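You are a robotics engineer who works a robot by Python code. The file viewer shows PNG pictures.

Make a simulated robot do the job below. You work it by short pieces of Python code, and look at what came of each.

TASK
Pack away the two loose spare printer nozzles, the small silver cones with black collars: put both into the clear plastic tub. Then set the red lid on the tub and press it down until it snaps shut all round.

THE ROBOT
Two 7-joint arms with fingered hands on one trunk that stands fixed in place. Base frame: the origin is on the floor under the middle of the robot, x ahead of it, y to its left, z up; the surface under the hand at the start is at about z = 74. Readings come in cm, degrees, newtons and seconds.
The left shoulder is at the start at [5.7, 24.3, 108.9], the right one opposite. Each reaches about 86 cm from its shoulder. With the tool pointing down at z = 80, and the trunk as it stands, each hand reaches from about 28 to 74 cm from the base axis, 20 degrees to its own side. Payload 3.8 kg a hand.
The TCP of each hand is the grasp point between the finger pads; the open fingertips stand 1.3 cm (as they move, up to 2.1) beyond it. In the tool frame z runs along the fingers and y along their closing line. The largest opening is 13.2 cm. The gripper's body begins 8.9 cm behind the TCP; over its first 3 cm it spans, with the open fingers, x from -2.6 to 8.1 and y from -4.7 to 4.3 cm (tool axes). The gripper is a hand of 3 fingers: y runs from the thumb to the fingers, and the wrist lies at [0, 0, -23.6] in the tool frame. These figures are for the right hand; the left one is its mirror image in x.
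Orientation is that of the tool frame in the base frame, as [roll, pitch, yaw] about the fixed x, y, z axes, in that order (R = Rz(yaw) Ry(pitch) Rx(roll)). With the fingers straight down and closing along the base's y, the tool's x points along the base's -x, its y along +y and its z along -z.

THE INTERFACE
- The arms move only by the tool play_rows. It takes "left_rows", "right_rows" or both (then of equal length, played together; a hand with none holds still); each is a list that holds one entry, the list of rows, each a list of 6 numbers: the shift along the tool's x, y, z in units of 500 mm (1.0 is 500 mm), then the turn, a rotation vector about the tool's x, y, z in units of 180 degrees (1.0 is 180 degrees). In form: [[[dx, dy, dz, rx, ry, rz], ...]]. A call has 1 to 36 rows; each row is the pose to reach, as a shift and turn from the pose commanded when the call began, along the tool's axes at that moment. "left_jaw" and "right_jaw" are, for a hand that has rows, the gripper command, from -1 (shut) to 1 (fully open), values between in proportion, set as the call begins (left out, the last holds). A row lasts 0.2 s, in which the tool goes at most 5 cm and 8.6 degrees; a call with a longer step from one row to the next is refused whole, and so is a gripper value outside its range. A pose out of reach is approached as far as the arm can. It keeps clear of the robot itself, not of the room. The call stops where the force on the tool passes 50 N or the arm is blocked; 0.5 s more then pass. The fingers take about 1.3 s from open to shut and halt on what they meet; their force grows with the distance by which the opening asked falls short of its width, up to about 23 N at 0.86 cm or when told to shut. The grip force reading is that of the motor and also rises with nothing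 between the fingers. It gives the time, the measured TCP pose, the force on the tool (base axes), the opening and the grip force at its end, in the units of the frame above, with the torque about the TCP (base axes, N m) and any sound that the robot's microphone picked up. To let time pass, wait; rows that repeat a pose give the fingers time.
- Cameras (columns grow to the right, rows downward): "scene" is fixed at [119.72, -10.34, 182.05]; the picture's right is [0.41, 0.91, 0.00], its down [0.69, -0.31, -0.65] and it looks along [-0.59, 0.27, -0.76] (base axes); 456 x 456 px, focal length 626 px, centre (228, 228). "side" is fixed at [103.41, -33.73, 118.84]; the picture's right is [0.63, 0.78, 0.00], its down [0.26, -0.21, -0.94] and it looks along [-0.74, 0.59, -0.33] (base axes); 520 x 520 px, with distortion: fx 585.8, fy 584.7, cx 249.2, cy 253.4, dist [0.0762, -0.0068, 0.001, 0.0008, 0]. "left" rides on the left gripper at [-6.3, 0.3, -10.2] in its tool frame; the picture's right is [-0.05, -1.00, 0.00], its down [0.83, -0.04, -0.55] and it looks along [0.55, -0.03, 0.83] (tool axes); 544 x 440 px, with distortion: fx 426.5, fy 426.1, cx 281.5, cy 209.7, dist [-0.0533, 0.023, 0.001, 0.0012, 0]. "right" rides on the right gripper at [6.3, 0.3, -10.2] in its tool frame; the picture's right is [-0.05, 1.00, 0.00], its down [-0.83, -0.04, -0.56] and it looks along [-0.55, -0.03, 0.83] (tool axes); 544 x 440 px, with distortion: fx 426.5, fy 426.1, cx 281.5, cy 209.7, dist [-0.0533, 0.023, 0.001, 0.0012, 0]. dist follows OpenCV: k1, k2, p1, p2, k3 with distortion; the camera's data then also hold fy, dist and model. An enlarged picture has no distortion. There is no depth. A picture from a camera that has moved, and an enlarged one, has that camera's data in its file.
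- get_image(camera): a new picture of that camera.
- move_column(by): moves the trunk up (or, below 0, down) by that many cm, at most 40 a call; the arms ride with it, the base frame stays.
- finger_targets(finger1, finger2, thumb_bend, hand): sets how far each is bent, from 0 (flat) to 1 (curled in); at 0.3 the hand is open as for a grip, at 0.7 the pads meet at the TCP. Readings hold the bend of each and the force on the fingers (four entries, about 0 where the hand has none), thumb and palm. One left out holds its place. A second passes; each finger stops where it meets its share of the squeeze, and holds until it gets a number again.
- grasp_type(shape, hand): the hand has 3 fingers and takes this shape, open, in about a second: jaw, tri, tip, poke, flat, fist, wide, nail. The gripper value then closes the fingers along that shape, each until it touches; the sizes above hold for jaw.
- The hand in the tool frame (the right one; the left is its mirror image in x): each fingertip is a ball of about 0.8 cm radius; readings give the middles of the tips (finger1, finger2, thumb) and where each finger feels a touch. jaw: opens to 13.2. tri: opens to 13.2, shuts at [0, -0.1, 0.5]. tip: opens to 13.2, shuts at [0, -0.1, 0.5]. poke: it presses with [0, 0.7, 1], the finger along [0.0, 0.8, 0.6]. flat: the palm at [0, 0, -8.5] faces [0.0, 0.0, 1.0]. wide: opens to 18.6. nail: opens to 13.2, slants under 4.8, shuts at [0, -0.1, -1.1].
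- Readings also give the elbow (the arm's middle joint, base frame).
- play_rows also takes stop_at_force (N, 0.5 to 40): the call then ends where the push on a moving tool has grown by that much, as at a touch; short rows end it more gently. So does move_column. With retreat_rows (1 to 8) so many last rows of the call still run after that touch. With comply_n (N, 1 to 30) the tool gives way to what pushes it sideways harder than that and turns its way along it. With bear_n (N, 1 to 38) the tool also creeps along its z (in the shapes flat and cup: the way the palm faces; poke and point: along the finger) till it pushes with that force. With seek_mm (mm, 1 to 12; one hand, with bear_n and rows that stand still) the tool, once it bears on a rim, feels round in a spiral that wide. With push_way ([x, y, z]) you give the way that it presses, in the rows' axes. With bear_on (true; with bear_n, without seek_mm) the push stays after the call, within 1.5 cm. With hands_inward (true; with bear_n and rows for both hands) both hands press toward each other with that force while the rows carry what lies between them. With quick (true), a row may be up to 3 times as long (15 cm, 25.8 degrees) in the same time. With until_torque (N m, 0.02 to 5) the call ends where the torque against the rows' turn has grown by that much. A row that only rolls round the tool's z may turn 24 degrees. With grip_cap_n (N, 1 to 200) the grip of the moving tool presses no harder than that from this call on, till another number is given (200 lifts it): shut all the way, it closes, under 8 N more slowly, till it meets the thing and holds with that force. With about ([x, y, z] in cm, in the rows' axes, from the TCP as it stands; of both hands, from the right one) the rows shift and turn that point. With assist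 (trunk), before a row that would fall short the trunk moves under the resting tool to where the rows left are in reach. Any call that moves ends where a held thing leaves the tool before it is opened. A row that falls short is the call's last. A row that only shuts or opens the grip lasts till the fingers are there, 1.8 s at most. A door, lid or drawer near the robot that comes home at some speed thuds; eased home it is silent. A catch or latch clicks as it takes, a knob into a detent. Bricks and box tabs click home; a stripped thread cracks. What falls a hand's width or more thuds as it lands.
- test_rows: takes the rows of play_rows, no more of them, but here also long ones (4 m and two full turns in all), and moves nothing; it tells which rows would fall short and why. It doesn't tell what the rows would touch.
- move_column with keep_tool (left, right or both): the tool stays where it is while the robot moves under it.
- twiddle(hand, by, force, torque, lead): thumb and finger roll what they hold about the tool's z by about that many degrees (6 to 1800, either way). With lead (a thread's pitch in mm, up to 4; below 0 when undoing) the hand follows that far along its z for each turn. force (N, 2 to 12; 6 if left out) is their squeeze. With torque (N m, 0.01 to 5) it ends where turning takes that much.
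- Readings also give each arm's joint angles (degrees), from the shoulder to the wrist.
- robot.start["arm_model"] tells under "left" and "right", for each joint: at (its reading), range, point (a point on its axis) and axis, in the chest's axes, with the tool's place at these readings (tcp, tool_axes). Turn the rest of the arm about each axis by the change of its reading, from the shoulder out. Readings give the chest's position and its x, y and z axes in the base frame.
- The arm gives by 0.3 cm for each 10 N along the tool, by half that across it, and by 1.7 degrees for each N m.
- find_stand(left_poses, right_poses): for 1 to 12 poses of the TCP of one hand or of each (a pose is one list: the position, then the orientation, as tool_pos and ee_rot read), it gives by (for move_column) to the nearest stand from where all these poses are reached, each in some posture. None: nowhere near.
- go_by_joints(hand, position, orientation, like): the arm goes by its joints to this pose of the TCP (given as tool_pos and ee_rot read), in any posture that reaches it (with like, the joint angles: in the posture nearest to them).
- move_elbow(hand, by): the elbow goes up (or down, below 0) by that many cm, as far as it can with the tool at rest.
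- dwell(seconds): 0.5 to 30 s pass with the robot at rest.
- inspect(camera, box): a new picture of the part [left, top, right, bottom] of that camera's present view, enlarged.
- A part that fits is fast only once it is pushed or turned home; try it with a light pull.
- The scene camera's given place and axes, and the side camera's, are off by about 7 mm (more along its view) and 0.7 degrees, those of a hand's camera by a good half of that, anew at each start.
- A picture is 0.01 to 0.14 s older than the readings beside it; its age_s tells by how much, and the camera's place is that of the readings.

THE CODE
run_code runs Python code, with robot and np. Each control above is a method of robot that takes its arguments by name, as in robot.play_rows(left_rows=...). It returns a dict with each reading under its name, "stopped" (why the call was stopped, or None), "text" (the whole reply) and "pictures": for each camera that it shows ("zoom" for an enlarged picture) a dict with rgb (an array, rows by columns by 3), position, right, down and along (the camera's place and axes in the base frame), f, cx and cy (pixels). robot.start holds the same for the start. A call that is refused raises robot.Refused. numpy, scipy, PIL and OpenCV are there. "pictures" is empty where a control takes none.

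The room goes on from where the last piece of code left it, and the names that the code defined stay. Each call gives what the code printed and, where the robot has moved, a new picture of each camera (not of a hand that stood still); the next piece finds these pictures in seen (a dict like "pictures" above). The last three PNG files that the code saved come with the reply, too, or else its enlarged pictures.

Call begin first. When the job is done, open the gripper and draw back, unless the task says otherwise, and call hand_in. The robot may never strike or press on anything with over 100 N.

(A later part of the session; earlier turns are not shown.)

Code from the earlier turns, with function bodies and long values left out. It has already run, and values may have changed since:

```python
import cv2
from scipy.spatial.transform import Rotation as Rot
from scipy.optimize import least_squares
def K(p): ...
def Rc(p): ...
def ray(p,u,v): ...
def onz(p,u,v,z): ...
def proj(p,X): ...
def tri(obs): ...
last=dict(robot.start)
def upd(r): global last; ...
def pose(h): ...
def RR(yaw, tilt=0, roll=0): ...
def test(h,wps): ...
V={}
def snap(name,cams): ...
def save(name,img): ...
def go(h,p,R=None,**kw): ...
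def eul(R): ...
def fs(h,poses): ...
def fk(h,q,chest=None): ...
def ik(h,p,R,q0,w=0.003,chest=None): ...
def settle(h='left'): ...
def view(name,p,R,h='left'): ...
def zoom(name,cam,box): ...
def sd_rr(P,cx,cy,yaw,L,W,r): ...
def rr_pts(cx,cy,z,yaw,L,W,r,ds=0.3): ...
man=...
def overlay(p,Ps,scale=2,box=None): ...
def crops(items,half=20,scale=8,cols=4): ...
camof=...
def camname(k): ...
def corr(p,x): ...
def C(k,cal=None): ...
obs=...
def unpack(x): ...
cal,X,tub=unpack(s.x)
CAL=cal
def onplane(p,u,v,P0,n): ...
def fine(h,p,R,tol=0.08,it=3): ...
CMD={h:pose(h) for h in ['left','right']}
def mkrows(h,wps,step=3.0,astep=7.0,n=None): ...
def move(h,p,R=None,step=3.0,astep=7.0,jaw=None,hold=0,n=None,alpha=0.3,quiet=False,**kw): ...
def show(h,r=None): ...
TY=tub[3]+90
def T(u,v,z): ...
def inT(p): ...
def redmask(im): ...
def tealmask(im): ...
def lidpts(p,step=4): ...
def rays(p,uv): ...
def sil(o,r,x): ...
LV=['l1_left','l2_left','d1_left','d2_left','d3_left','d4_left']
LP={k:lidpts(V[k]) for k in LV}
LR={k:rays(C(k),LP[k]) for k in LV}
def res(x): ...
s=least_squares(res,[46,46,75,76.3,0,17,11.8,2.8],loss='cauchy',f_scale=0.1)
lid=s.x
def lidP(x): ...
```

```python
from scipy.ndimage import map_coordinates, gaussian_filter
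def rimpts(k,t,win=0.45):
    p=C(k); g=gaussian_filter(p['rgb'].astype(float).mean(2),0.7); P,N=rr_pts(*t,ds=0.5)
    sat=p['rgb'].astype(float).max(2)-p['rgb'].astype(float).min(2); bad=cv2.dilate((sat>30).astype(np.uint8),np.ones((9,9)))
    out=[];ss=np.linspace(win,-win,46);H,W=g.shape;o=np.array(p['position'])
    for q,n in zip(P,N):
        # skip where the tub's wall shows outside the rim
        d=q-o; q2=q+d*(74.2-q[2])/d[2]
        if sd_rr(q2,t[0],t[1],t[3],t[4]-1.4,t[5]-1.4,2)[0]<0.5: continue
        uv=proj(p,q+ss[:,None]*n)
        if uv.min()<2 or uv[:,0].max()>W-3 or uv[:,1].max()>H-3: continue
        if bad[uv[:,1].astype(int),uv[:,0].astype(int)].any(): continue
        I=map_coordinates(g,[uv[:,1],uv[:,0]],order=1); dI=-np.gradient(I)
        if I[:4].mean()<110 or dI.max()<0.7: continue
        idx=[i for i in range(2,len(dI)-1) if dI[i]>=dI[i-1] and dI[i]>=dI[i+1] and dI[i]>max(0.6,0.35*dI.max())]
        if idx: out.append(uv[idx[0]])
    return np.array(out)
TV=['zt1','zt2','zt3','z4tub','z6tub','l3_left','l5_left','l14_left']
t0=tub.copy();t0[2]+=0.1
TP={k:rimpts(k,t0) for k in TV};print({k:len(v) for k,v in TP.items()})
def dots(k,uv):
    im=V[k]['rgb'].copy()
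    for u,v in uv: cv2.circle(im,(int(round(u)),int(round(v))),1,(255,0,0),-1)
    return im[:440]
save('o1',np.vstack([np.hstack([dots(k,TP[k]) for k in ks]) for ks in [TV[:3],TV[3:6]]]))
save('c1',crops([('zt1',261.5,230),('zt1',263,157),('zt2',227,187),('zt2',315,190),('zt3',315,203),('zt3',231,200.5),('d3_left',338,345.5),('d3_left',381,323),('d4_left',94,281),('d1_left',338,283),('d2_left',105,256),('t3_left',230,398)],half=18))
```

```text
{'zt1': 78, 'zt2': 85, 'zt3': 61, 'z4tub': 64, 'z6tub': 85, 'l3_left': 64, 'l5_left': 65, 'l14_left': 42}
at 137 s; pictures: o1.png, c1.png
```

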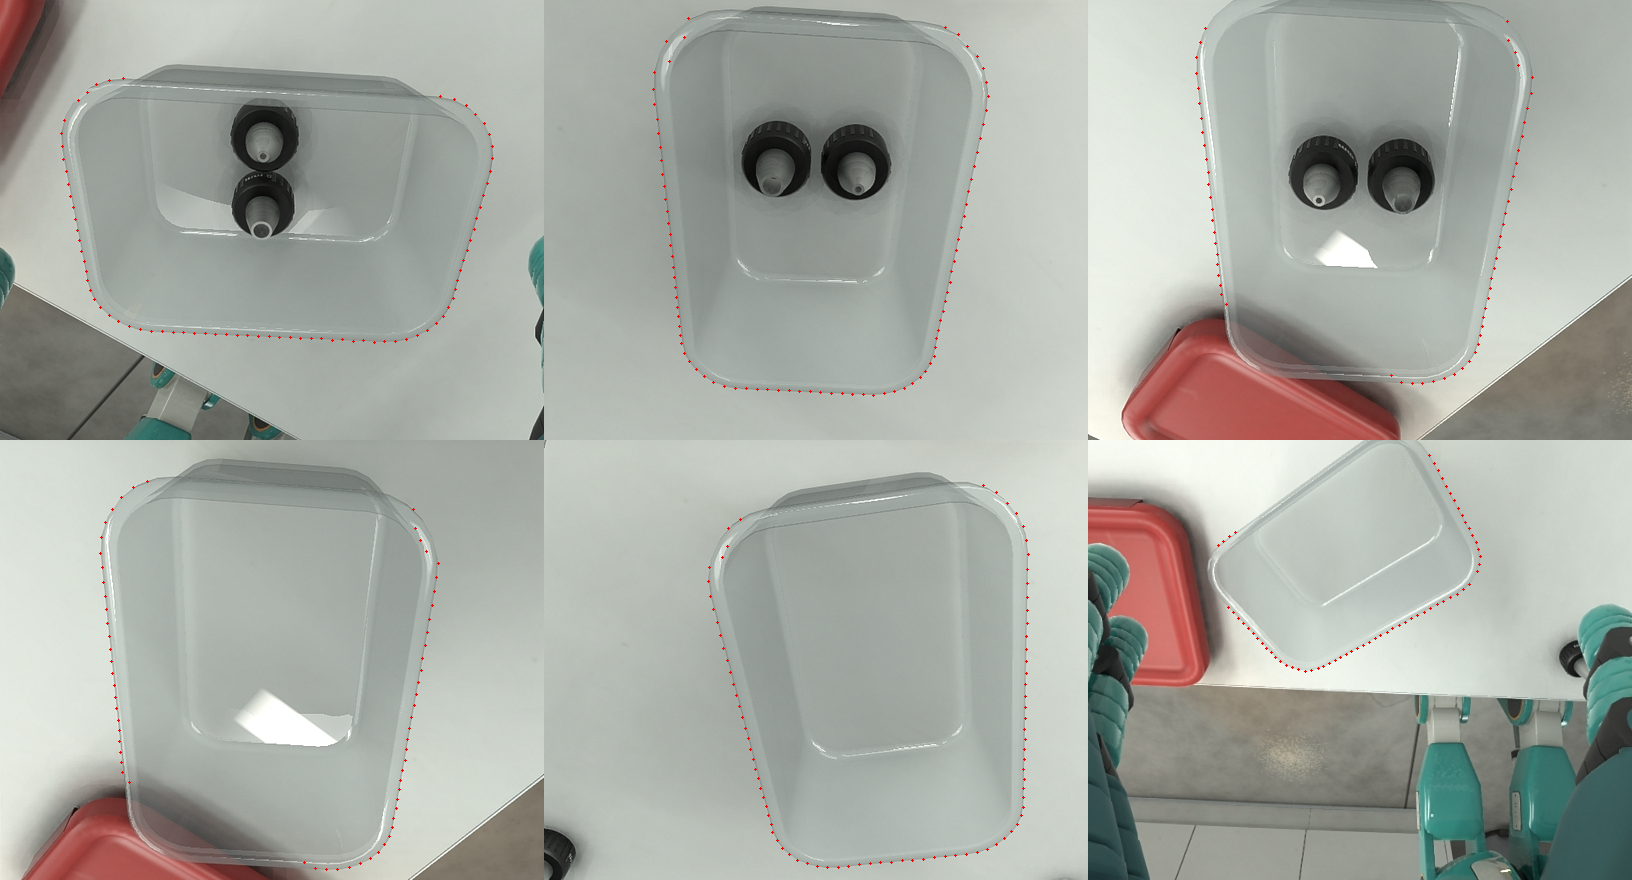

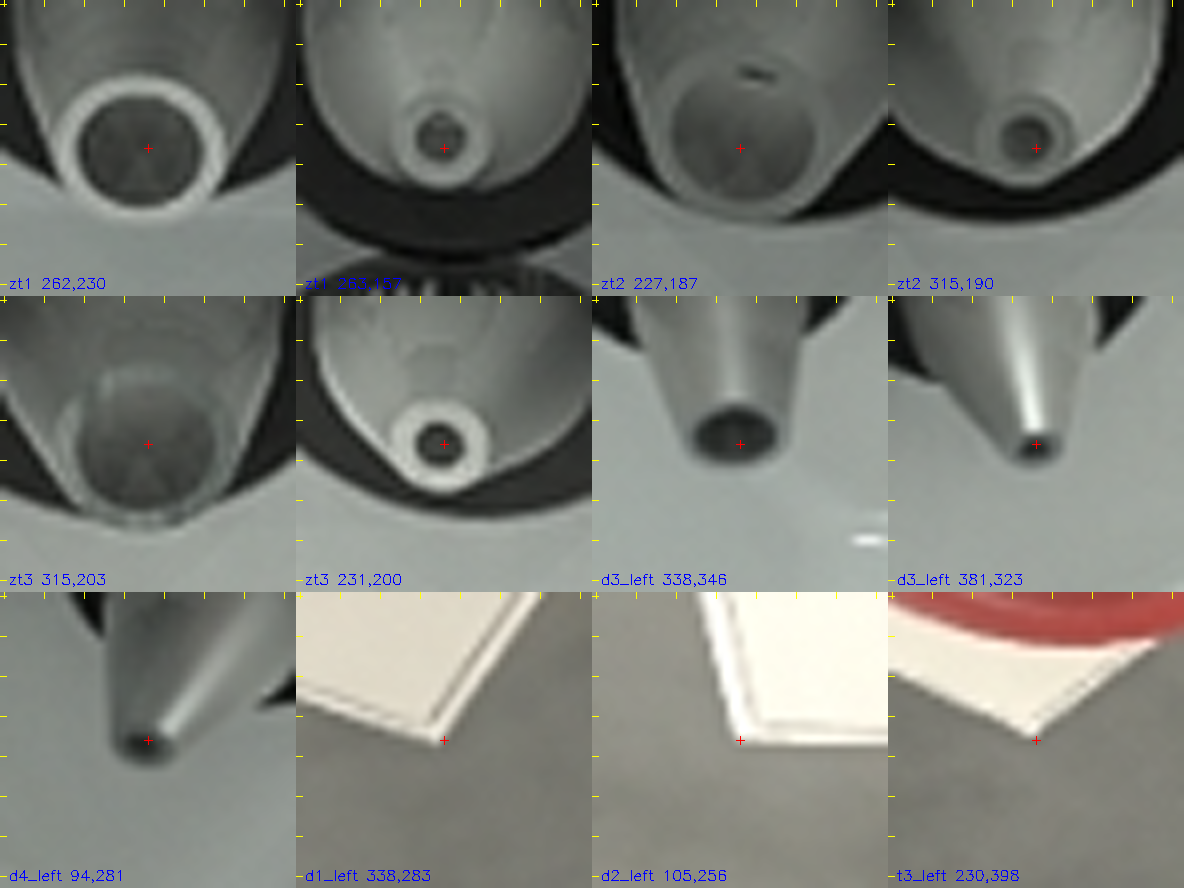

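```python
obs['A'].append(('l9_left',266.5,414))
obs['B']+= [('l15_left',281,149.5),('l16_left',270.3,217.7)]
obs['At']=[('zt1',261,230.3),('zt2',227.4,185.8),('zt3',314.6,203.2),('d3_left',337.3,344.9),('zs5',214,275.5)]
obs['Bt']=[('zt1',262.6,155.8),('zt2',313.8,189),('zt3',230.4,200),('d3_left',380.6,323.3),('d4_left',93.3,281.6),('zs5',288.5,284.5)]
obs['TC']+=[('d1_left',337.3,283.8),('d2_left',104.2,256.5),('t3_left',229.5,398)]
pn=list(obs); X.update(At=T(.5,-2,78.4),Bt=T(.5,2,78.4))
man2={k:man[k] for k in ['z2tub','Z0_0']}
def und(p,uv): return cv2.undistortPoints(np.array(uv,float)[:,None],K(p),np.array(p.get('dist',np.zeros(5)),float))[:,0]
TU={k:np.c_[und(V[k],v),np.ones(len(v))] for k,v in {**TP,**man2}.items()}
LU={k:np.c_[und(V[k],v),np.ones(len(v))] for k,v in LP.items()}
def res(x):
    cal,X_,tl=unpack(x);t=tl[:7];l=tl[7:];out=[];cc={}
    def G(k):
        if k not in cc: cc[k]=C(k,cal)
        return cc[k]
    for n,ol in obs.items():
        for k,u,v in ol:
            p=G(k); sc=p['f']/500 if k[0] in 'zZ' else 1
            out+=list((proj(p,X_[n])[0]-[u,v])/sc/1.0)
    for k,U in TU.items():
        p=G(k);o=p['position'];r=U@Rc(p).T
        out+=list(sd_rr(o+r*((t[2]-o[2])/r[:,2])[:,None],t[0],t[1],*t[3:])/0.2)
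    for k,U in LU.items():
        p=G(k);out+=list(sil(p['position'],U@Rc(p).T,l)/0.35)
    for c_ in cal:
        sp,sr=(0.3,0.35) if c_ in('left','right') else (0.7,0.6)
        out+=list(cal[c_][:3]/sp)+list(cal[c_][3:]/sr)
    out.append((X_['TC'][2]-X_['TD'][2])/0.05); out.append((X_['TC'][2]-74.05)/0.12)
    return np.array(out)
x0=np.r_[np.concatenate(list(CAL.values())),np.concatenate([X[n] for n in pn]),tub,lid]
s=least_squares(res,x0,loss='cauchy'); cal,X2,tl=unpack(s.x)
print(cal,X2,tl); print(s.fun[:90].round(1))
for k,U in TU.items():
    p=C(k,cal);o=p['position'];r=U@Rc(p).T;t=tl[:7];PP=o+r*((t[2]-o[2])/r[:,2])[:,None]
    s2=least_squares(lambda y:sd_rr(PP,t[0]+y[0],t[1]+y[1],t[3]+y[2],*t[4:]),[0,0,0],loss='cauchy',f_scale=0.05);print(k,s2.x,np.median(abs(s2.fun)).round(3))
for k,U in LU.items():
    p=C(k,cal);l=tl[7:]
    s2=least_squares(lambda y:sil(p['position'],U@Rc(p).T,l+[y[0],y[1],0,0,y[2],0,0,0]),[0,0,0],loss='cauchy',f_scale=0.05);print(k,s2.x,np.median(abs(s2.fun)).round(3))
```

```text
{'left': array([ 0.32,  0.23, -0.2 , -0.25, -0.09, -0.19]), 'right': array([-0.07, -0.23,  0.05,  0.06, -0.02, -0.73]), 'scene': array([ 0.44, -0.73, -0.03,  0.37,  0.13, -0.68]), 'side': array([ 0.05,  0.  , -0.13, -0.28, -0.17, -0.16])} {'A': array([40.72,  5.81, 78.09]), 'B': array([71.91, 17.79, 78.21]), 'TC': array([34.53, 57.82, 74.06]), 'TD': array([ 34.59, -17.29,  74.06]), 'At': array([49.63, 27.65, 78.57]), 'Bt': array([52.67, 29.95, 78.58])} [ 51.65  28.32  82.27 -53.76  16.25  11.26   2.66  44.86  47.01  75.2
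  76.54   0.15  17.01  11.96   3.05]
[ 0.6  0.3 -0.3  1.8 -0.6 -0.8 -0.2 -1.1 -0.5  0.3  1.9 -1.3  0.3 -0.7
  0.2  0.4 -0.2  0.4  0.   1.   0.   0.2 -0.2  2.7 -1.1  0.8  0.8  0.5
 -0.  -0.2 -1.2 -0.6  0.4  0.5  0.3 -0.2  0.7  0.7 -0.6 -0.4 -0.7  0.1
 -0.3  2.1  0.5 -1.9 -0.1 -0.1 -0.6 -0.2  0.4  2.3 -0.4 -0.7  0.1 -0.2
 -0.2 -0.1 -0.1 -0.2 -0.5  0.3  0.4 -0.2 -0.  -1.  -0.   0.5  0.   0.1
 -0.5  0.4  0.3  0.2 -0.1 -0.9 -0.   1.   0.7 -1.7 -0.3 -0.2 -0.1 -0.1
 -0.2 -0.2 -0.1 -0.2 -0.   0.1]
zt1 [-0.03 -0.03  0.05] 0.014
zt2 [-0.06 -0.03  0.  ] 0.01
zt3 [-0.12  0.07  0.02] 0.008
z4tub [-0.1   0.24  0.41] 0.041
z6tub [0.   0.11 0.01] 0.014
l3_left [ 0.03 -0.   -0.15] 0.015
l5_left [ 0.05 -0.02 -0.1 ] 0.011
l14_left [ 0.04 -0.01 -0.1 ] 0.008
z2tub [ 0.    0.01 -0.09] 0.032
Z0_0 [ 0.1  -0.08 -0.35] 0.041
l1_left [-0.04 -0.01  0.05] 0.026
l2_left [ 0.05  0.02 -0.04] 0.026
d1_left [-0.09  0.02 -0.07] 0.016
d2_left [ 0.12  0.03 -0.1 ] 0.015
d3_left [-0.05  0.03 -0.14] 0.014
d4_left [ 0.13 -0.09  0.15] 0.033
at 137 s; pictures: none, as the robot has not moved
```

```python
CAL=cal;X=X2;tub=tl[:7].copy();lid=tl[7:].copy();tub[0]-=0.03;tub[1]+=0.03
TY=tub[3]+90
eu=np.array([-np.sin(np.radians(TY)),np.cos(np.radians(TY)),0]);ev=np.array([np.cos(np.radians(TY)),np.sin(np.radians(TY)),0])
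def campose(cam,target,xdir,h='right'):
    sg=1 if h=='right' else -1
    al=np.array(target)-cam;al/=np.linalg.norm(al)
    e=np.array(xdir,float);e-=al*(e@al);e/=np.linalg.norm(e)   # side on which the camera sits
    a_=np.radians(31);z=al*np.cos(a_)+e*np.sin(a_);x=sg*(e*np.cos(a_)-al*np.sin(a_));y=np.cross(z,x)
    R=Rot.from_matrix(np.array([x,y,z]).T);return cam-R.apply([sg*6.3,0.3,-10.2]),R
print(last['right_joint angles'],pose('right')[0])
for d,z,roll in [(28,88,0),(28,88,25),(28,88,45),(26,88,65),(25,88,90)]:
    xd=eu*np.cos(np.radians(roll))+np.array([0,0,-1])*np.sin(np.radians(roll))
    p,R=campose(T(0,-d,z),T(0,0,81),xd)
    q,e=ik('right',p,R,np.array([80,30,-50,100,60,-60,0.]));pts=fk('right',q)[2]
    print(d,z,roll,p,np.round(eul(R)),q.round(0),round(e,2),'elbow',pts[3],'wrist',pts[5],'tips',p+R.apply([0,7.5,.5]),p+R.apply([0,-7.5,.5]))
    test('right',[([38,-10,97],R),(p,R)])
```

```text
[106.2, 92.2, -55.0, 121.3, 112.7, -101.2, -61.2] [ 40.02 -27.96 101.88]
28 88 0 [38.45 18.51 84.8 ] [102.  -7. 156.] [ 40.  15. -46. 119.  25. -39.   5.] 0.0 elbow [ 17.6  -27.79  78.44] wrist [29.79 -2.93 89.72] tips [40.1  20.04 91.97] [37.16 17.89 77.42]
every row is in reach
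right fingertips at the last pose, as now bent (base frame): [[39.1, 20.5, 92.0], [41.2, 19.6, 91.7], [37.2, 17.8, 77.4]]
28 88 25 [38.53 18.44 84.89] [115.  13. 163.] [ 56.  21. -54. 122.  21. -54.   7.] 0.0 elbow [ 26.26 -28.71  83.13] wrist [30.22 -1.41 94.67] tips [38.21 22.33 91.31] [39.19 15.38 78.05]
right hand would fall short: row 10, 11, 12, 13, 14 (row 10: joint 4 at its end (1 is at the shoulder); short by 1.0 cm and 4.0 degrees; another posture of the arm reaches the last pose; with assist the robot looks for a place from which the rows are in reach)
right fingertips at the last pose, as now bent (base frame): [[37.2, 22.6, 90.9], [39.4, 22.0, 91.5], [39.3, 15.3, 78.1]]
28 88 45 [38.58 18.4  84.98] [129.  27. 173.] [ 71.  23. -62. 123.  21. -67.   5.] 0.0 elbow [ 32.26 -27.2   88.42] wrist [29.56  0.95 98.12] tips [36.74 23.76 89.93] [40.81 13.79 79.48]
right hand would fall short: row 7, 8, 9, 10, 11, 12, 13, 14 (row 7: joint 4 at its end (1 is at the shoulder); short by 0.7 cm and 2.0 degrees; another posture of the arm reaches the last pose; with assist the robot looks for a place from which the rows are in reach)
right fingertips at the last pose, as now bent (base frame): [[35.8, 23.9, 89.3], [37.9, 23.6, 90.4], [40.9, 13.7, 79.5]]
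26 88 65 [40.18 19.55 84.89] [ 148.   38. -172.] [ 86.  20. -69. 117.  27. -75.   0.] 0.0 elbow [ 36.83 -23.08  94.93] wrist [ 29.84   5.41 100.74] tips [37.09 25.8  87.7 ] [43.71 13.91 81.4 ]
right hand would fall short: row 6, 7, 8, 9, 10, 11, 12 (row 6: joint 4 at its end (1 is at the shoulder); short by 2.4 cm and 6.0 degrees; another posture of the arm reaches the last pose; with assist the robot looks for a place from which the rows are in reach)
right fingertips at the last pose, as now bent (base frame): [[36.3, 25.6, 86.9], [38.2, 25.9, 88.4], [43.8, 13.9, 81.5]]
25 88 90 [40.98 20.18 84.91] [-180.   43. -144.] [101.  14. -78. 111.  32. -85.  -8.] 0.0 elbow [ 38.81 -17.25 101.75] wrist [ 27.89  10.59 102.1 ] tips [36.82 26.43 84.55] [45.69 14.33 84.55]
right hand would fall short: row 4, 5, 6, 7, 8, 9, 10, 11, 12, 13 (row 4: joint 4 at its end (1 is at the shoulder); short by 1.6 cm and 4.0 degrees; another posture of the arm reaches the last pose; with assist the robot looks for a place from which the rows are in reach)
right fingertips at the last pose, as now bent (base frame): [[36.3, 25.9, 83.7], [37.7, 26.9, 85.3], [45.7, 14.3, 84.6]]
at 137 s; pictures: scene, side
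```

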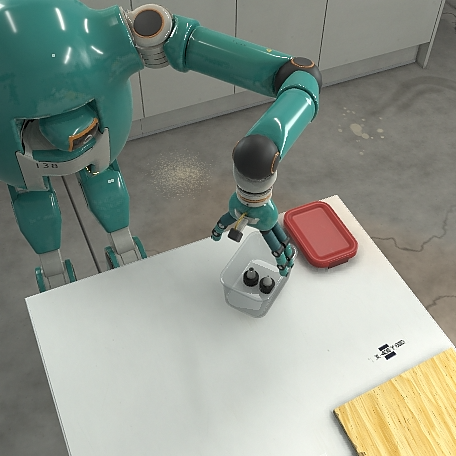

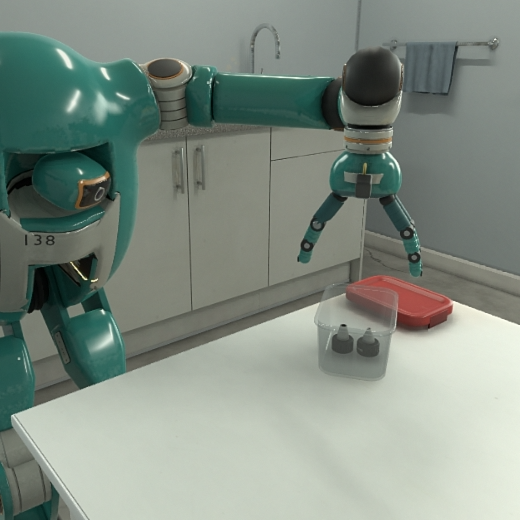

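```python
RL=RR(lid[4])
go('left',[lid[0],lid[1],90],RL)
roll=45;xd=eu*np.cos(np.radians(roll))+np.array([0,0,-1])*np.sin(np.radians(roll))
pW,RW=campose(T(0,-28,88),T(0,0,81),xd)
CMD['right']=pose('right')
R0=CMD['right'][1];Rh=R0*Rot.from_rotvec((R0.inv()*RW).as_rotvec()*0.4)
wps=[([45,0,97],Rh),([41,16,93],RW),(pW,RW)]
test('right',wps)
q=np.array(last['right_joint angles'])
for p,R in wps:
    q,e=ik('right',np.array(p),R,q);print(q.round(0),e,fk('right',q)[2][[3,5]])
```

```text
left t 138.9 pos [44.83, 46.97, 90.14] rot [-179.8, 0.1, -179.9] F [-0.1, -0.1, -0.2] M [0.01, 0.0, 0.01] w 13.14 g 0.2 ff [0.1, 0.0, 0.0, 0.1, 0.2, 0.0] q [66.7, 103.2, -44.0, 100.8, -78.0, 84.3, -70.0]
every row is in reach
right fingertips at the last pose, as now bent (base frame): [[35.8, 23.9, 89.3], [37.9, 23.6, 90.4], [40.8, 13.7, 79.6]]
[107.  55. -60. 116.  93. -78. -24.] 0.0016505872592202835 [[ 37.29 -37.6  112.98]
 [ 41.88  -8.62 118.78]]
[ 84.  31. -57. 127.  36. -69.  10.] 0.0029137587950649343 [[ 36.92 -29.18  96.12]
 [ 31.98  -1.45 106.14]]
[ 75.  25. -66. 123.  21. -65.  11.] 0.0007173854889377013 [[ 33.97 -27.66  90.66]
 [ 29.55   0.95  98.12]]
at 139 s; pictures: scene, left, side
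```

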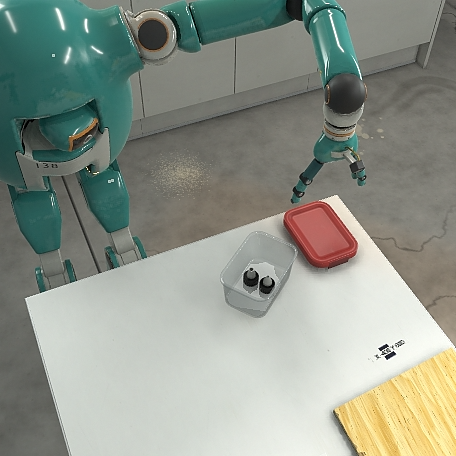

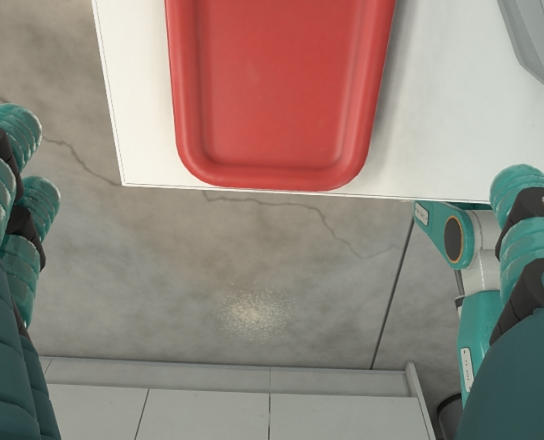

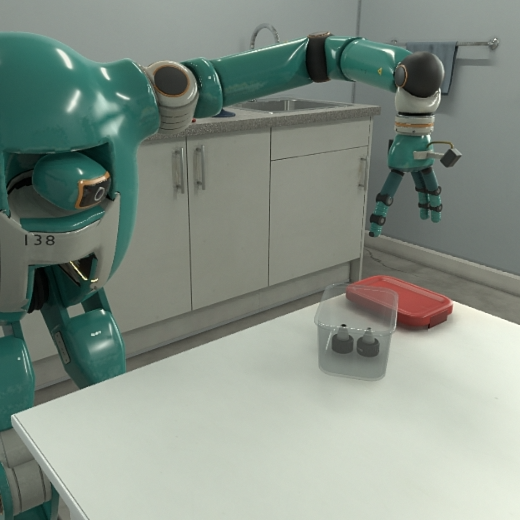

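```python
for p,R in wps[:2]: go('right',p,R)
print(last['right_elbow'])
go('right',pW+[0,0,0.5],RW,step=1.5); print(last['right_elbow'])
settle(); snap('w0',['right']); zoom('zw0','right',[140,70,440,370]);camof['zw0']='right'
P,N=rr_pts(*tub)
save('zw0',overlay(C('zw0'),[(P,(255,0,0))],2))
go('left',[lid[0],lid[1],79],RL,step=1.5); settle(); snap('g0',['left'])
p,R=pose('left');tips=R.apply(last['left_fingertips'])+p;print(tips)
save('o1',overlay(C('g0_left'),lidP(lid)+[(tips,(255,255,0))],2))
```

```text
right t 141.5 pos [45.17, -0.04, 97.02] rot [162.4, 14.8, -161.5] F [0.5, -0.5, -0.5] M [0.02, 0.04, -0.02] w 13.19 g 0.1 ff [0.1, 0.1, 0.0, 0.1, 0.1, 0.0] q [109.2, 55.9, -61.4, 116.3, 93.7, -77.0, -24.5]
right t 143.2 pos [40.89, 16.22, 93.06] rot [128.5, 27.0, 172.6] F [-0.2, -0.1, -0.2] M [0.01, -0.02, 0.0] w 13.19 g 0.0 ff [0.0, 0.1, 0.0, 0.0, 0.0, 0.0] q [92.4, 35.1, -64.9, 127.3, 36.1, -62.8, 19.2]
[38.8, -29.76, 100.98]
right t 144.8 pos [38.59, 18.44, 85.38] rot [128.5, 27.1, 172.7] F [0.4, 1.4, 0.2] M [0.03, 0.02, -0.02] w 13.19 g 0.0 ff [0.1, 0.1, 0.0, 0.0, 0.0, 0.1] q [84.2, 28.6, -72.5, 123.6, 21.8, -61.3, 21.0]
[36.69, -28.15, 95.21]
left t 147.5 pos [44.89, 47.08, 78.94] rot [-179.9, 0.0, 180.0] F [-0.2, 1.0, -0.8] M [-0.01, -0.02, 0.01] w 13.14 g 0.0 ff [0.1, 0.0, 0.0, 0.1, 0.0, 0.0] q [60.9, 97.1, -52.4, 99.9, -85.5, 70.9, -68.8]
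[[46.06 54.48 78.47]
 [43.66 54.5  78.53]
 [44.88 39.58 78.62]]
at 148 s; pictures: scene, right, left, side, zw0.png, o1.png
```

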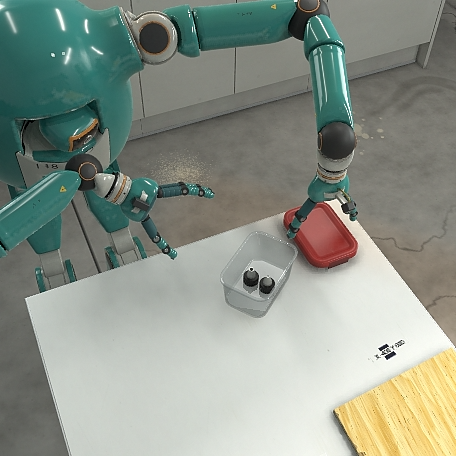

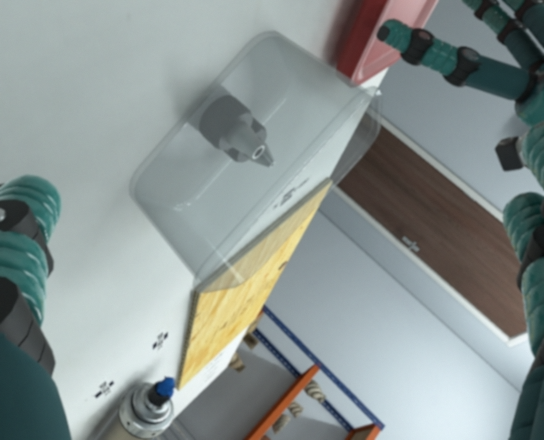

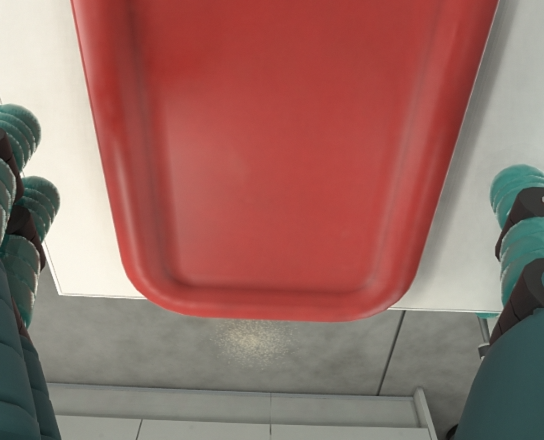

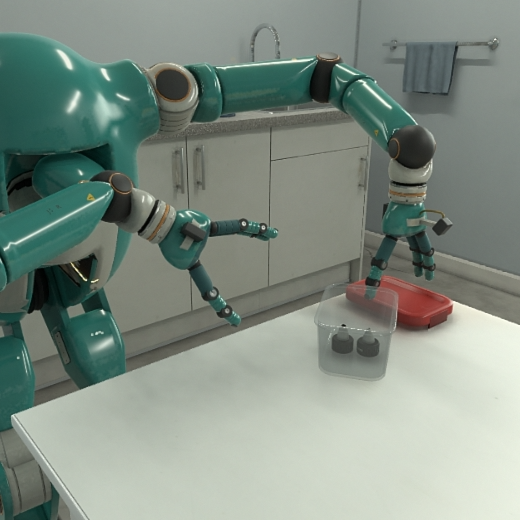

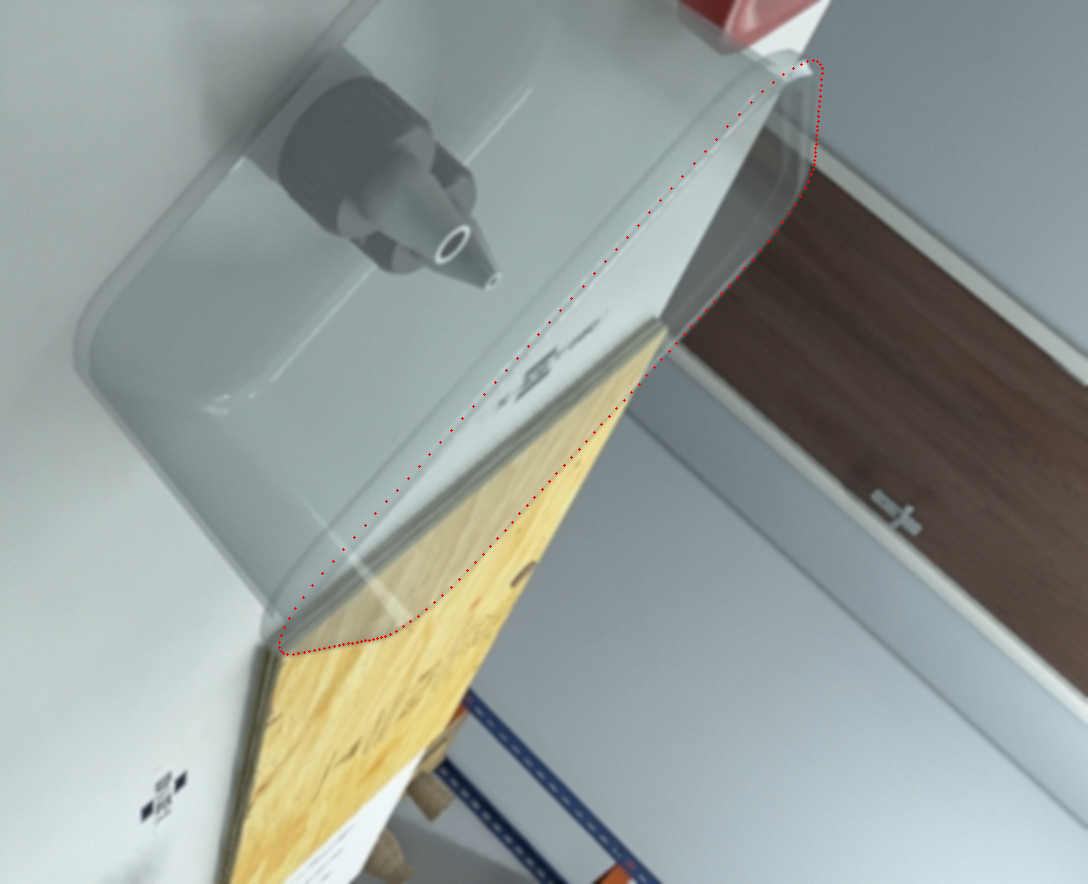

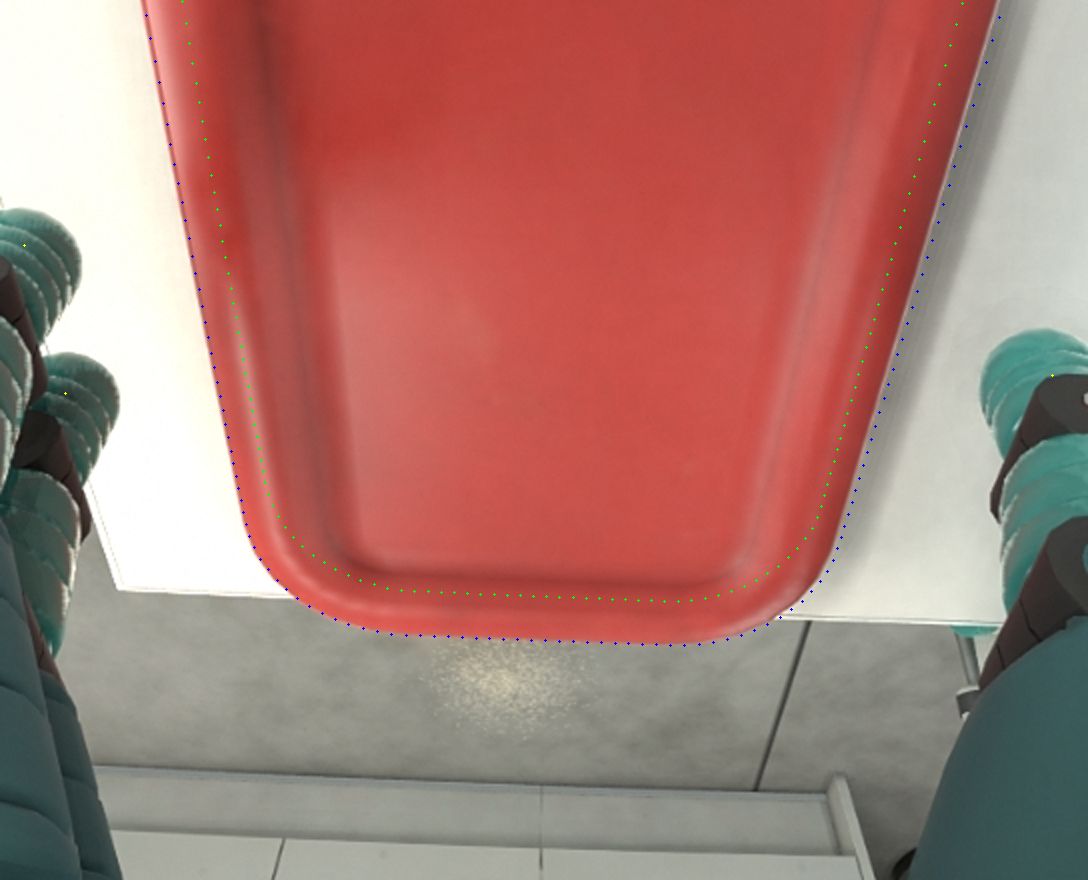

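```python
move('left',[lid[0],lid[1]+0.03,76.1],RL,step=0.3,stop_at_force=3,hold=2)
if not last['stopped']:
    snap('g1',['left']); print(last['left_fingertips'])
    move('left',CMD['left'][0],n=1,hold=6,jaw=-1,grip_cap_n=12); print(last['left_fingertips']); print([l for l in last['text'].split('\n') if 'touch' in l])
    snap('g2',['left']);V['g2_left']['tool']=pose('left')
    zoom('zs7','side',[335,240,465,370]);camof['zs7']='side'
    save('o1',overlay(C('g2_left'),lidP(lid),2))
```

```text
left t 150.6 pos [44.76, 46.95, 76.2] rot [-179.9, 0.0, 180.0] F [0.4, 0.6, -0.3] M [0.02, -0.03, 0.03] w 13.14 g 0.0 ff [0.0, 0.0, 0.0, 0.1, 0.0, 0.0] q [59.1, 94.6, -53.5, 98.6, -87.9, 68.4, -68.4]
[[-1.17, 7.39, 0.47], [1.23, 7.41, 0.41], [0.01, -7.51, 0.34]]
left t 152.6 pos [44.77, 46.96, 76.21] rot [-179.9, 0.0, 180.0] F [-0.1, 0.0, -0.3] M [0.02, -0.01, 0.02] w 11.45 g 12.3 ff [5.5, 6.2, 0.0, 0.1, 11.9, 0.0] q [59.1, 94.6, -53.5, 98.7, -87.9, 68.4, -68.4]
[[-1.17, 6.56, 0.63], [1.2, 6.47, 0.52], [0.02, -6.68, 0.42]]
['left_touch: [[-1.24, 5.94, 0.54], [1.13, 5.9, 0.41], [0.01, -5.97, 0.04]]']
at 153 s; pictures: scene, left, side, zs7.png, o1.png
```

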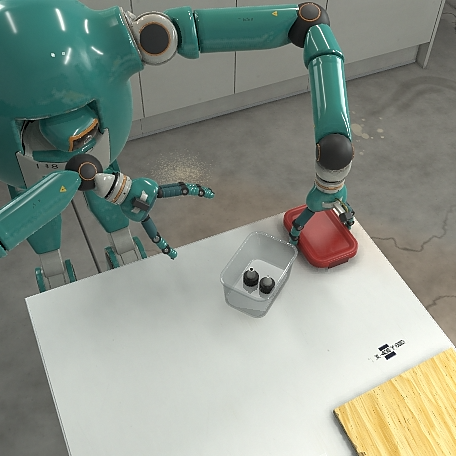

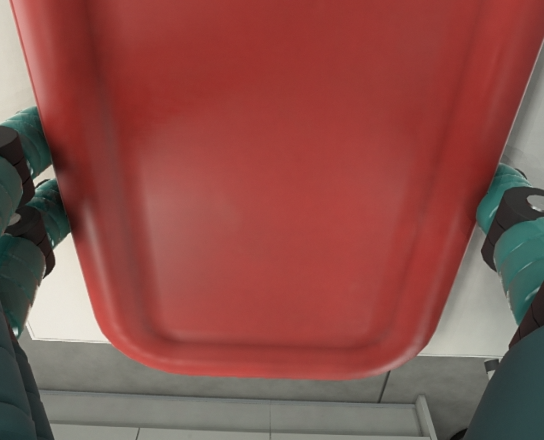

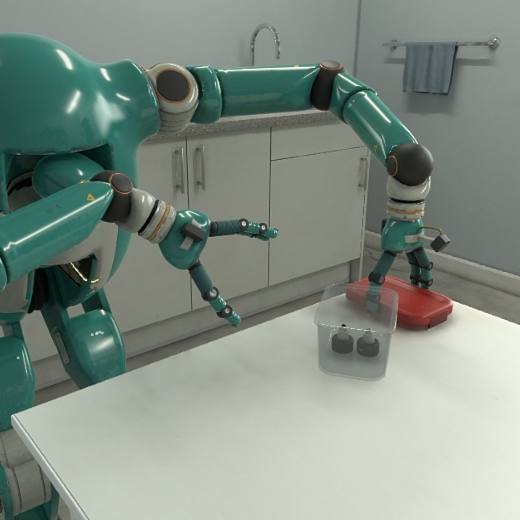

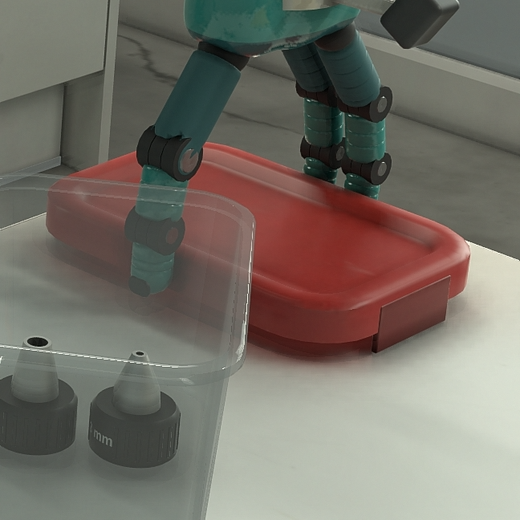

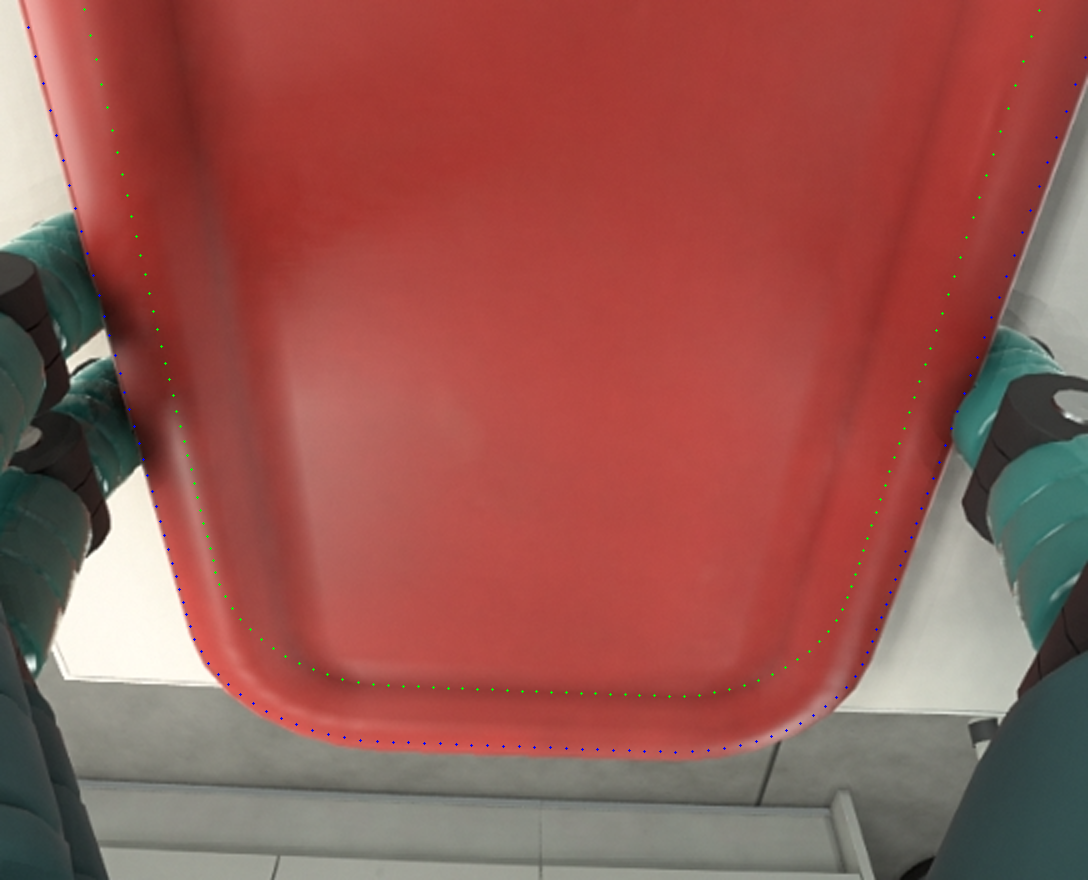

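```python
pg,Rg=pose('left')
move('left',CMD['left'][0]+[0,0,2.5],step=0.5,hold=1)
go('left',[lid[0],lid[1],88],RL,step=1.5); settle()
snap('g3',['left']);V['g3_left']['tool']=pose('left'); print(last['left_fingertips'],[l for l in last['text'].split('\n') if 'touch' in l])
def inhand(P):
    p,R=pose('left'); return R.apply(Rg.inv().apply(P-pg))+p
zoom('zs7','side',[320,170,480,330])
save('zs7',overlay(C('zs7'),[(inhand(P),c_) for P,c_ in lidP(lid)],2))
save('o1',cv2.absdiff(V['g3_left']['rgb'],V['g2_left']['rgb']))
```

```text
left t 154.0 pos [44.79, 47.26, 78.57] rot [-179.9, 0.1, 180.0] F [0.0, 0.6, -0.5] M [-0.01, 0.03, 0.01] w 11.45 g 11.4 ff [5.6, 6.3, 0.1, 0.1, 11.8, 0.0] q [60.2, 96.9, -52.0, 99.8, -85.8, 70.6, -68.8]
left t 155.9 pos [44.85, 47.06, 88.13] rot [-179.9, 0.0, 180.0] F [0.2, 0.4, 0.0] M [0.01, 0.01, 0.06] w 11.45 g 12.0 ff [5.6, 6.3, 0.0, 0.0, 11.9, 0.0] q [66.1, 102.6, -46.1, 101.2, -79.2, 81.6, -69.7]
[[-1.17, 6.56, 0.63], [1.2, 6.47, 0.52], [0.02, -6.68, 0.42]] ['left_touch: [[-1.19, 5.94, 0.49], [1.15, 5.84, 0.42], [-0.03, -6.03, 0.0]]']
at 156 s; pictures: scene, left, side, zs7.png, o1.png
```

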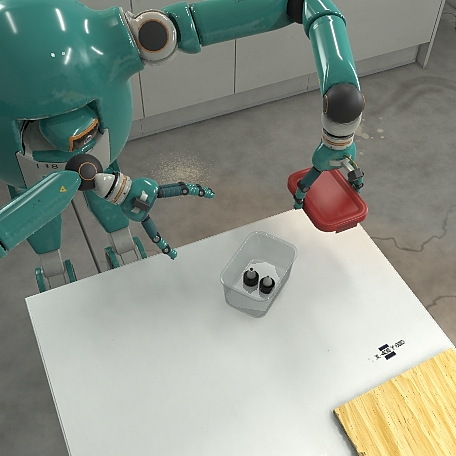

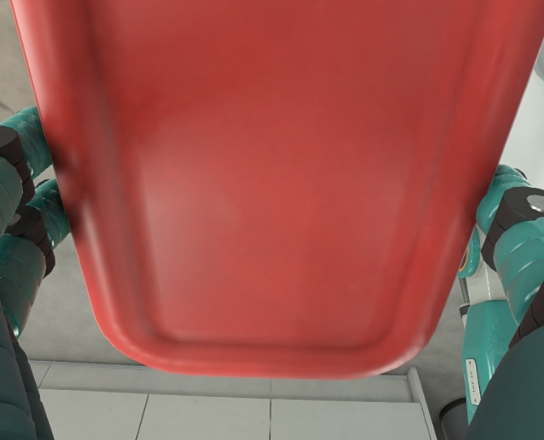

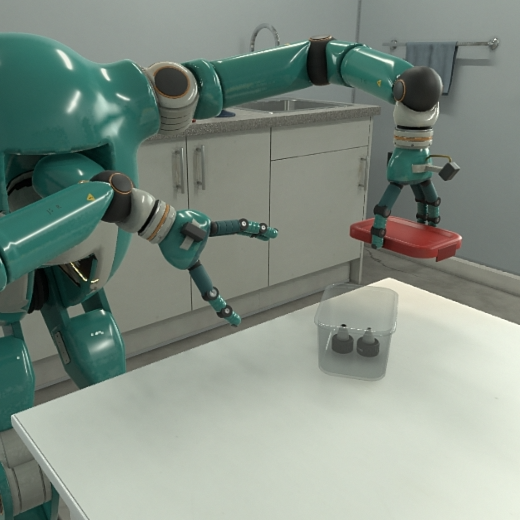

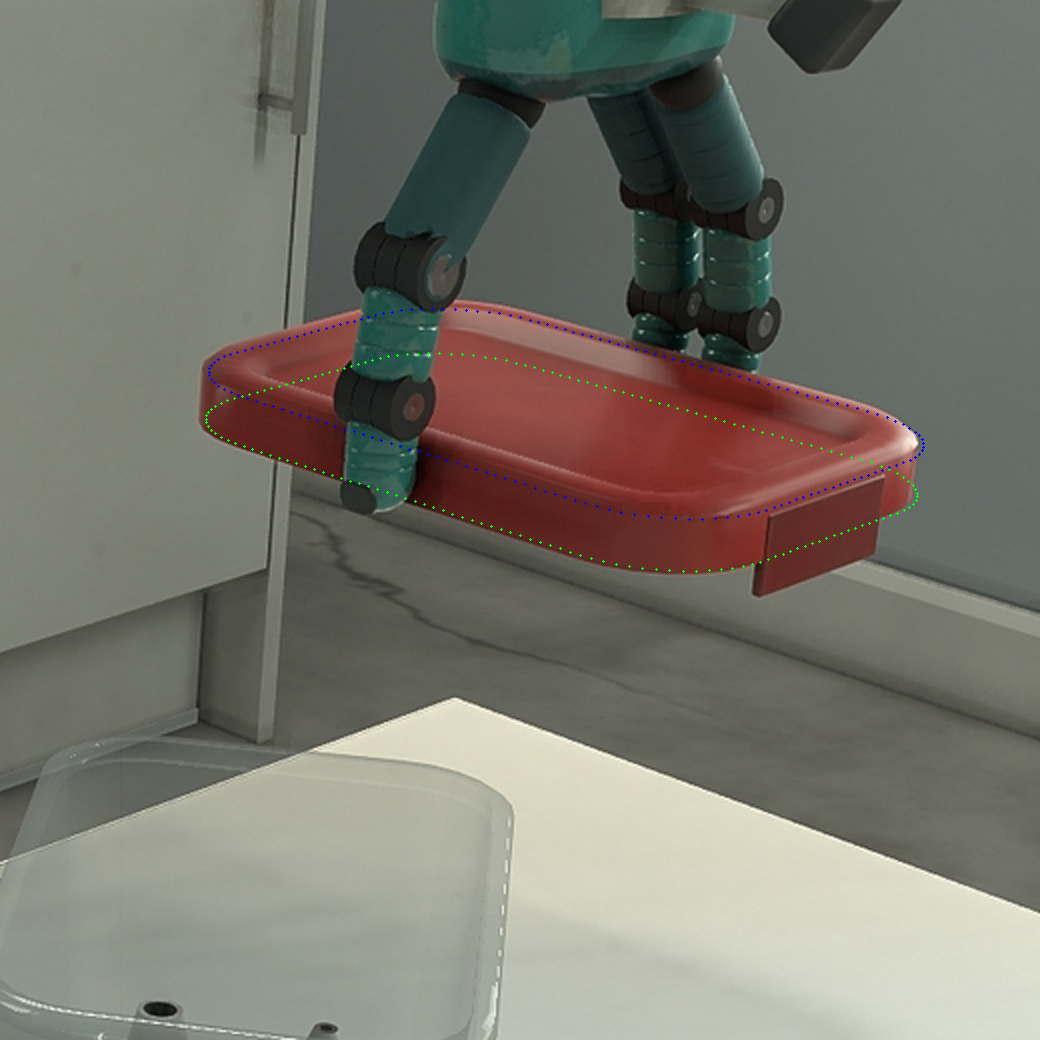

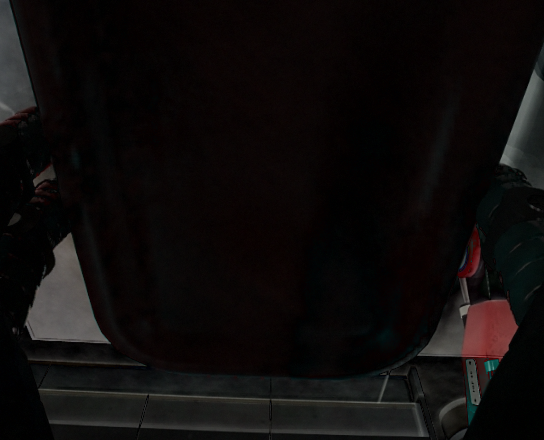

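```python
RT=RR(tub[3]-0.15)
go('left',T(0,0,88),RT,step=2,astep=5)
go('left',T(0,0,85.2),RT,step=0.7); settle(); show('left'); print(inT(pose('left')[0]))
def upright(z,scale=1.0,size=(1000,560)):
    # re-render a picture as seen by a level camera at the same place
    al=np.array(z['along']);rt=np.cross(al,[0,0,1.]);rt/=np.linalg.norm(rt);dn=np.cross(al,rt)
    o=np.array(z['position']);al=T(0,0,81.5)-o;al/=np.linalg.norm(al);rt=np.cross(al,[0,0,1.]);rt/=np.linalg.norm(rt);dn=np.cross(al,rt)
    q=dict(position=o,right=rt,down=dn,along=al,f=z['f']*scale,cx=size[0]/2,cy=size[1]/2)
    Hm=K(q)@Rc(q).T@Rc(z)@np.linalg.inv(K(z))
    q['rgb']=cv2.warpPerspective(z['rgb'],Hm,size,flags=cv2.INTER_CUBIC);return q
def look(tag):
    zoom('zs'+tag,'side',[300,245,420,365]);camof['zs'+tag]='side'
    zoom('zw'+tag,'right',[130,40,450,340]);camof['zw'+tag]='right'
    u=upright(C('zw'+tag),1.9);V['up'+tag]=u
    save('o1',cv2.resize(V['zs'+tag]['rgb'],None,fx=2,fy=2,interpolation=cv2.INTER_CUBIC));save('o2',u['rgb'])
    return u
u=look('a')
P,N=rr_pts(*tub)
save('o3',overlay(u,[(P,(255,255,0))]+[(inhand(P_),c_) for P_,c_ in lidP(lid)],1))
```

```text
left t 159.1 pos [51.72, 28.22, 87.84] rot [179.8, -0.3, 126.5] F [0.0, -0.3, -0.2] M [-0.01, 0.0, -0.01] w 11.45 g 11.9 ff [5.7, 6.2, 0.0, 0.0, 11.8, 0.0] q [84.9, 72.5, -49.8, 100.7, -92.2, 97.2, -96.5]
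left t 160.4 pos [51.74, 28.48, 85.24] rot [179.9, -0.4, 126.0] F [-1.2, -0.4, -0.6] M [-0.02, 0.0, -0.02] w 11.45 g 11.7 ff [5.6, 6.2, 0.0, 0.0, 11.7, 0.0] q [82.3, 71.9, -50.7, 100.7, -94.2, 94.4, -97.3]
left t 160.9 pos [51.75, 28.47, 85.26] rot [179.9, -0.2, 126.0] F [-0.3, 0.3, -1.1] M [0.01, -0.01, -0.02] w 11.45 g 12.2 ff [5.7, 6.2, 0.0, 0.0, 11.9, 0.0] q [82.3, 72.0, -50.7, 100.7, -94.2, 94.4, -97.3]
[ 0.02  0.17 85.26]
at 161 s; pictures: scene, left, side, o1.png, o2.png, o3.png
```

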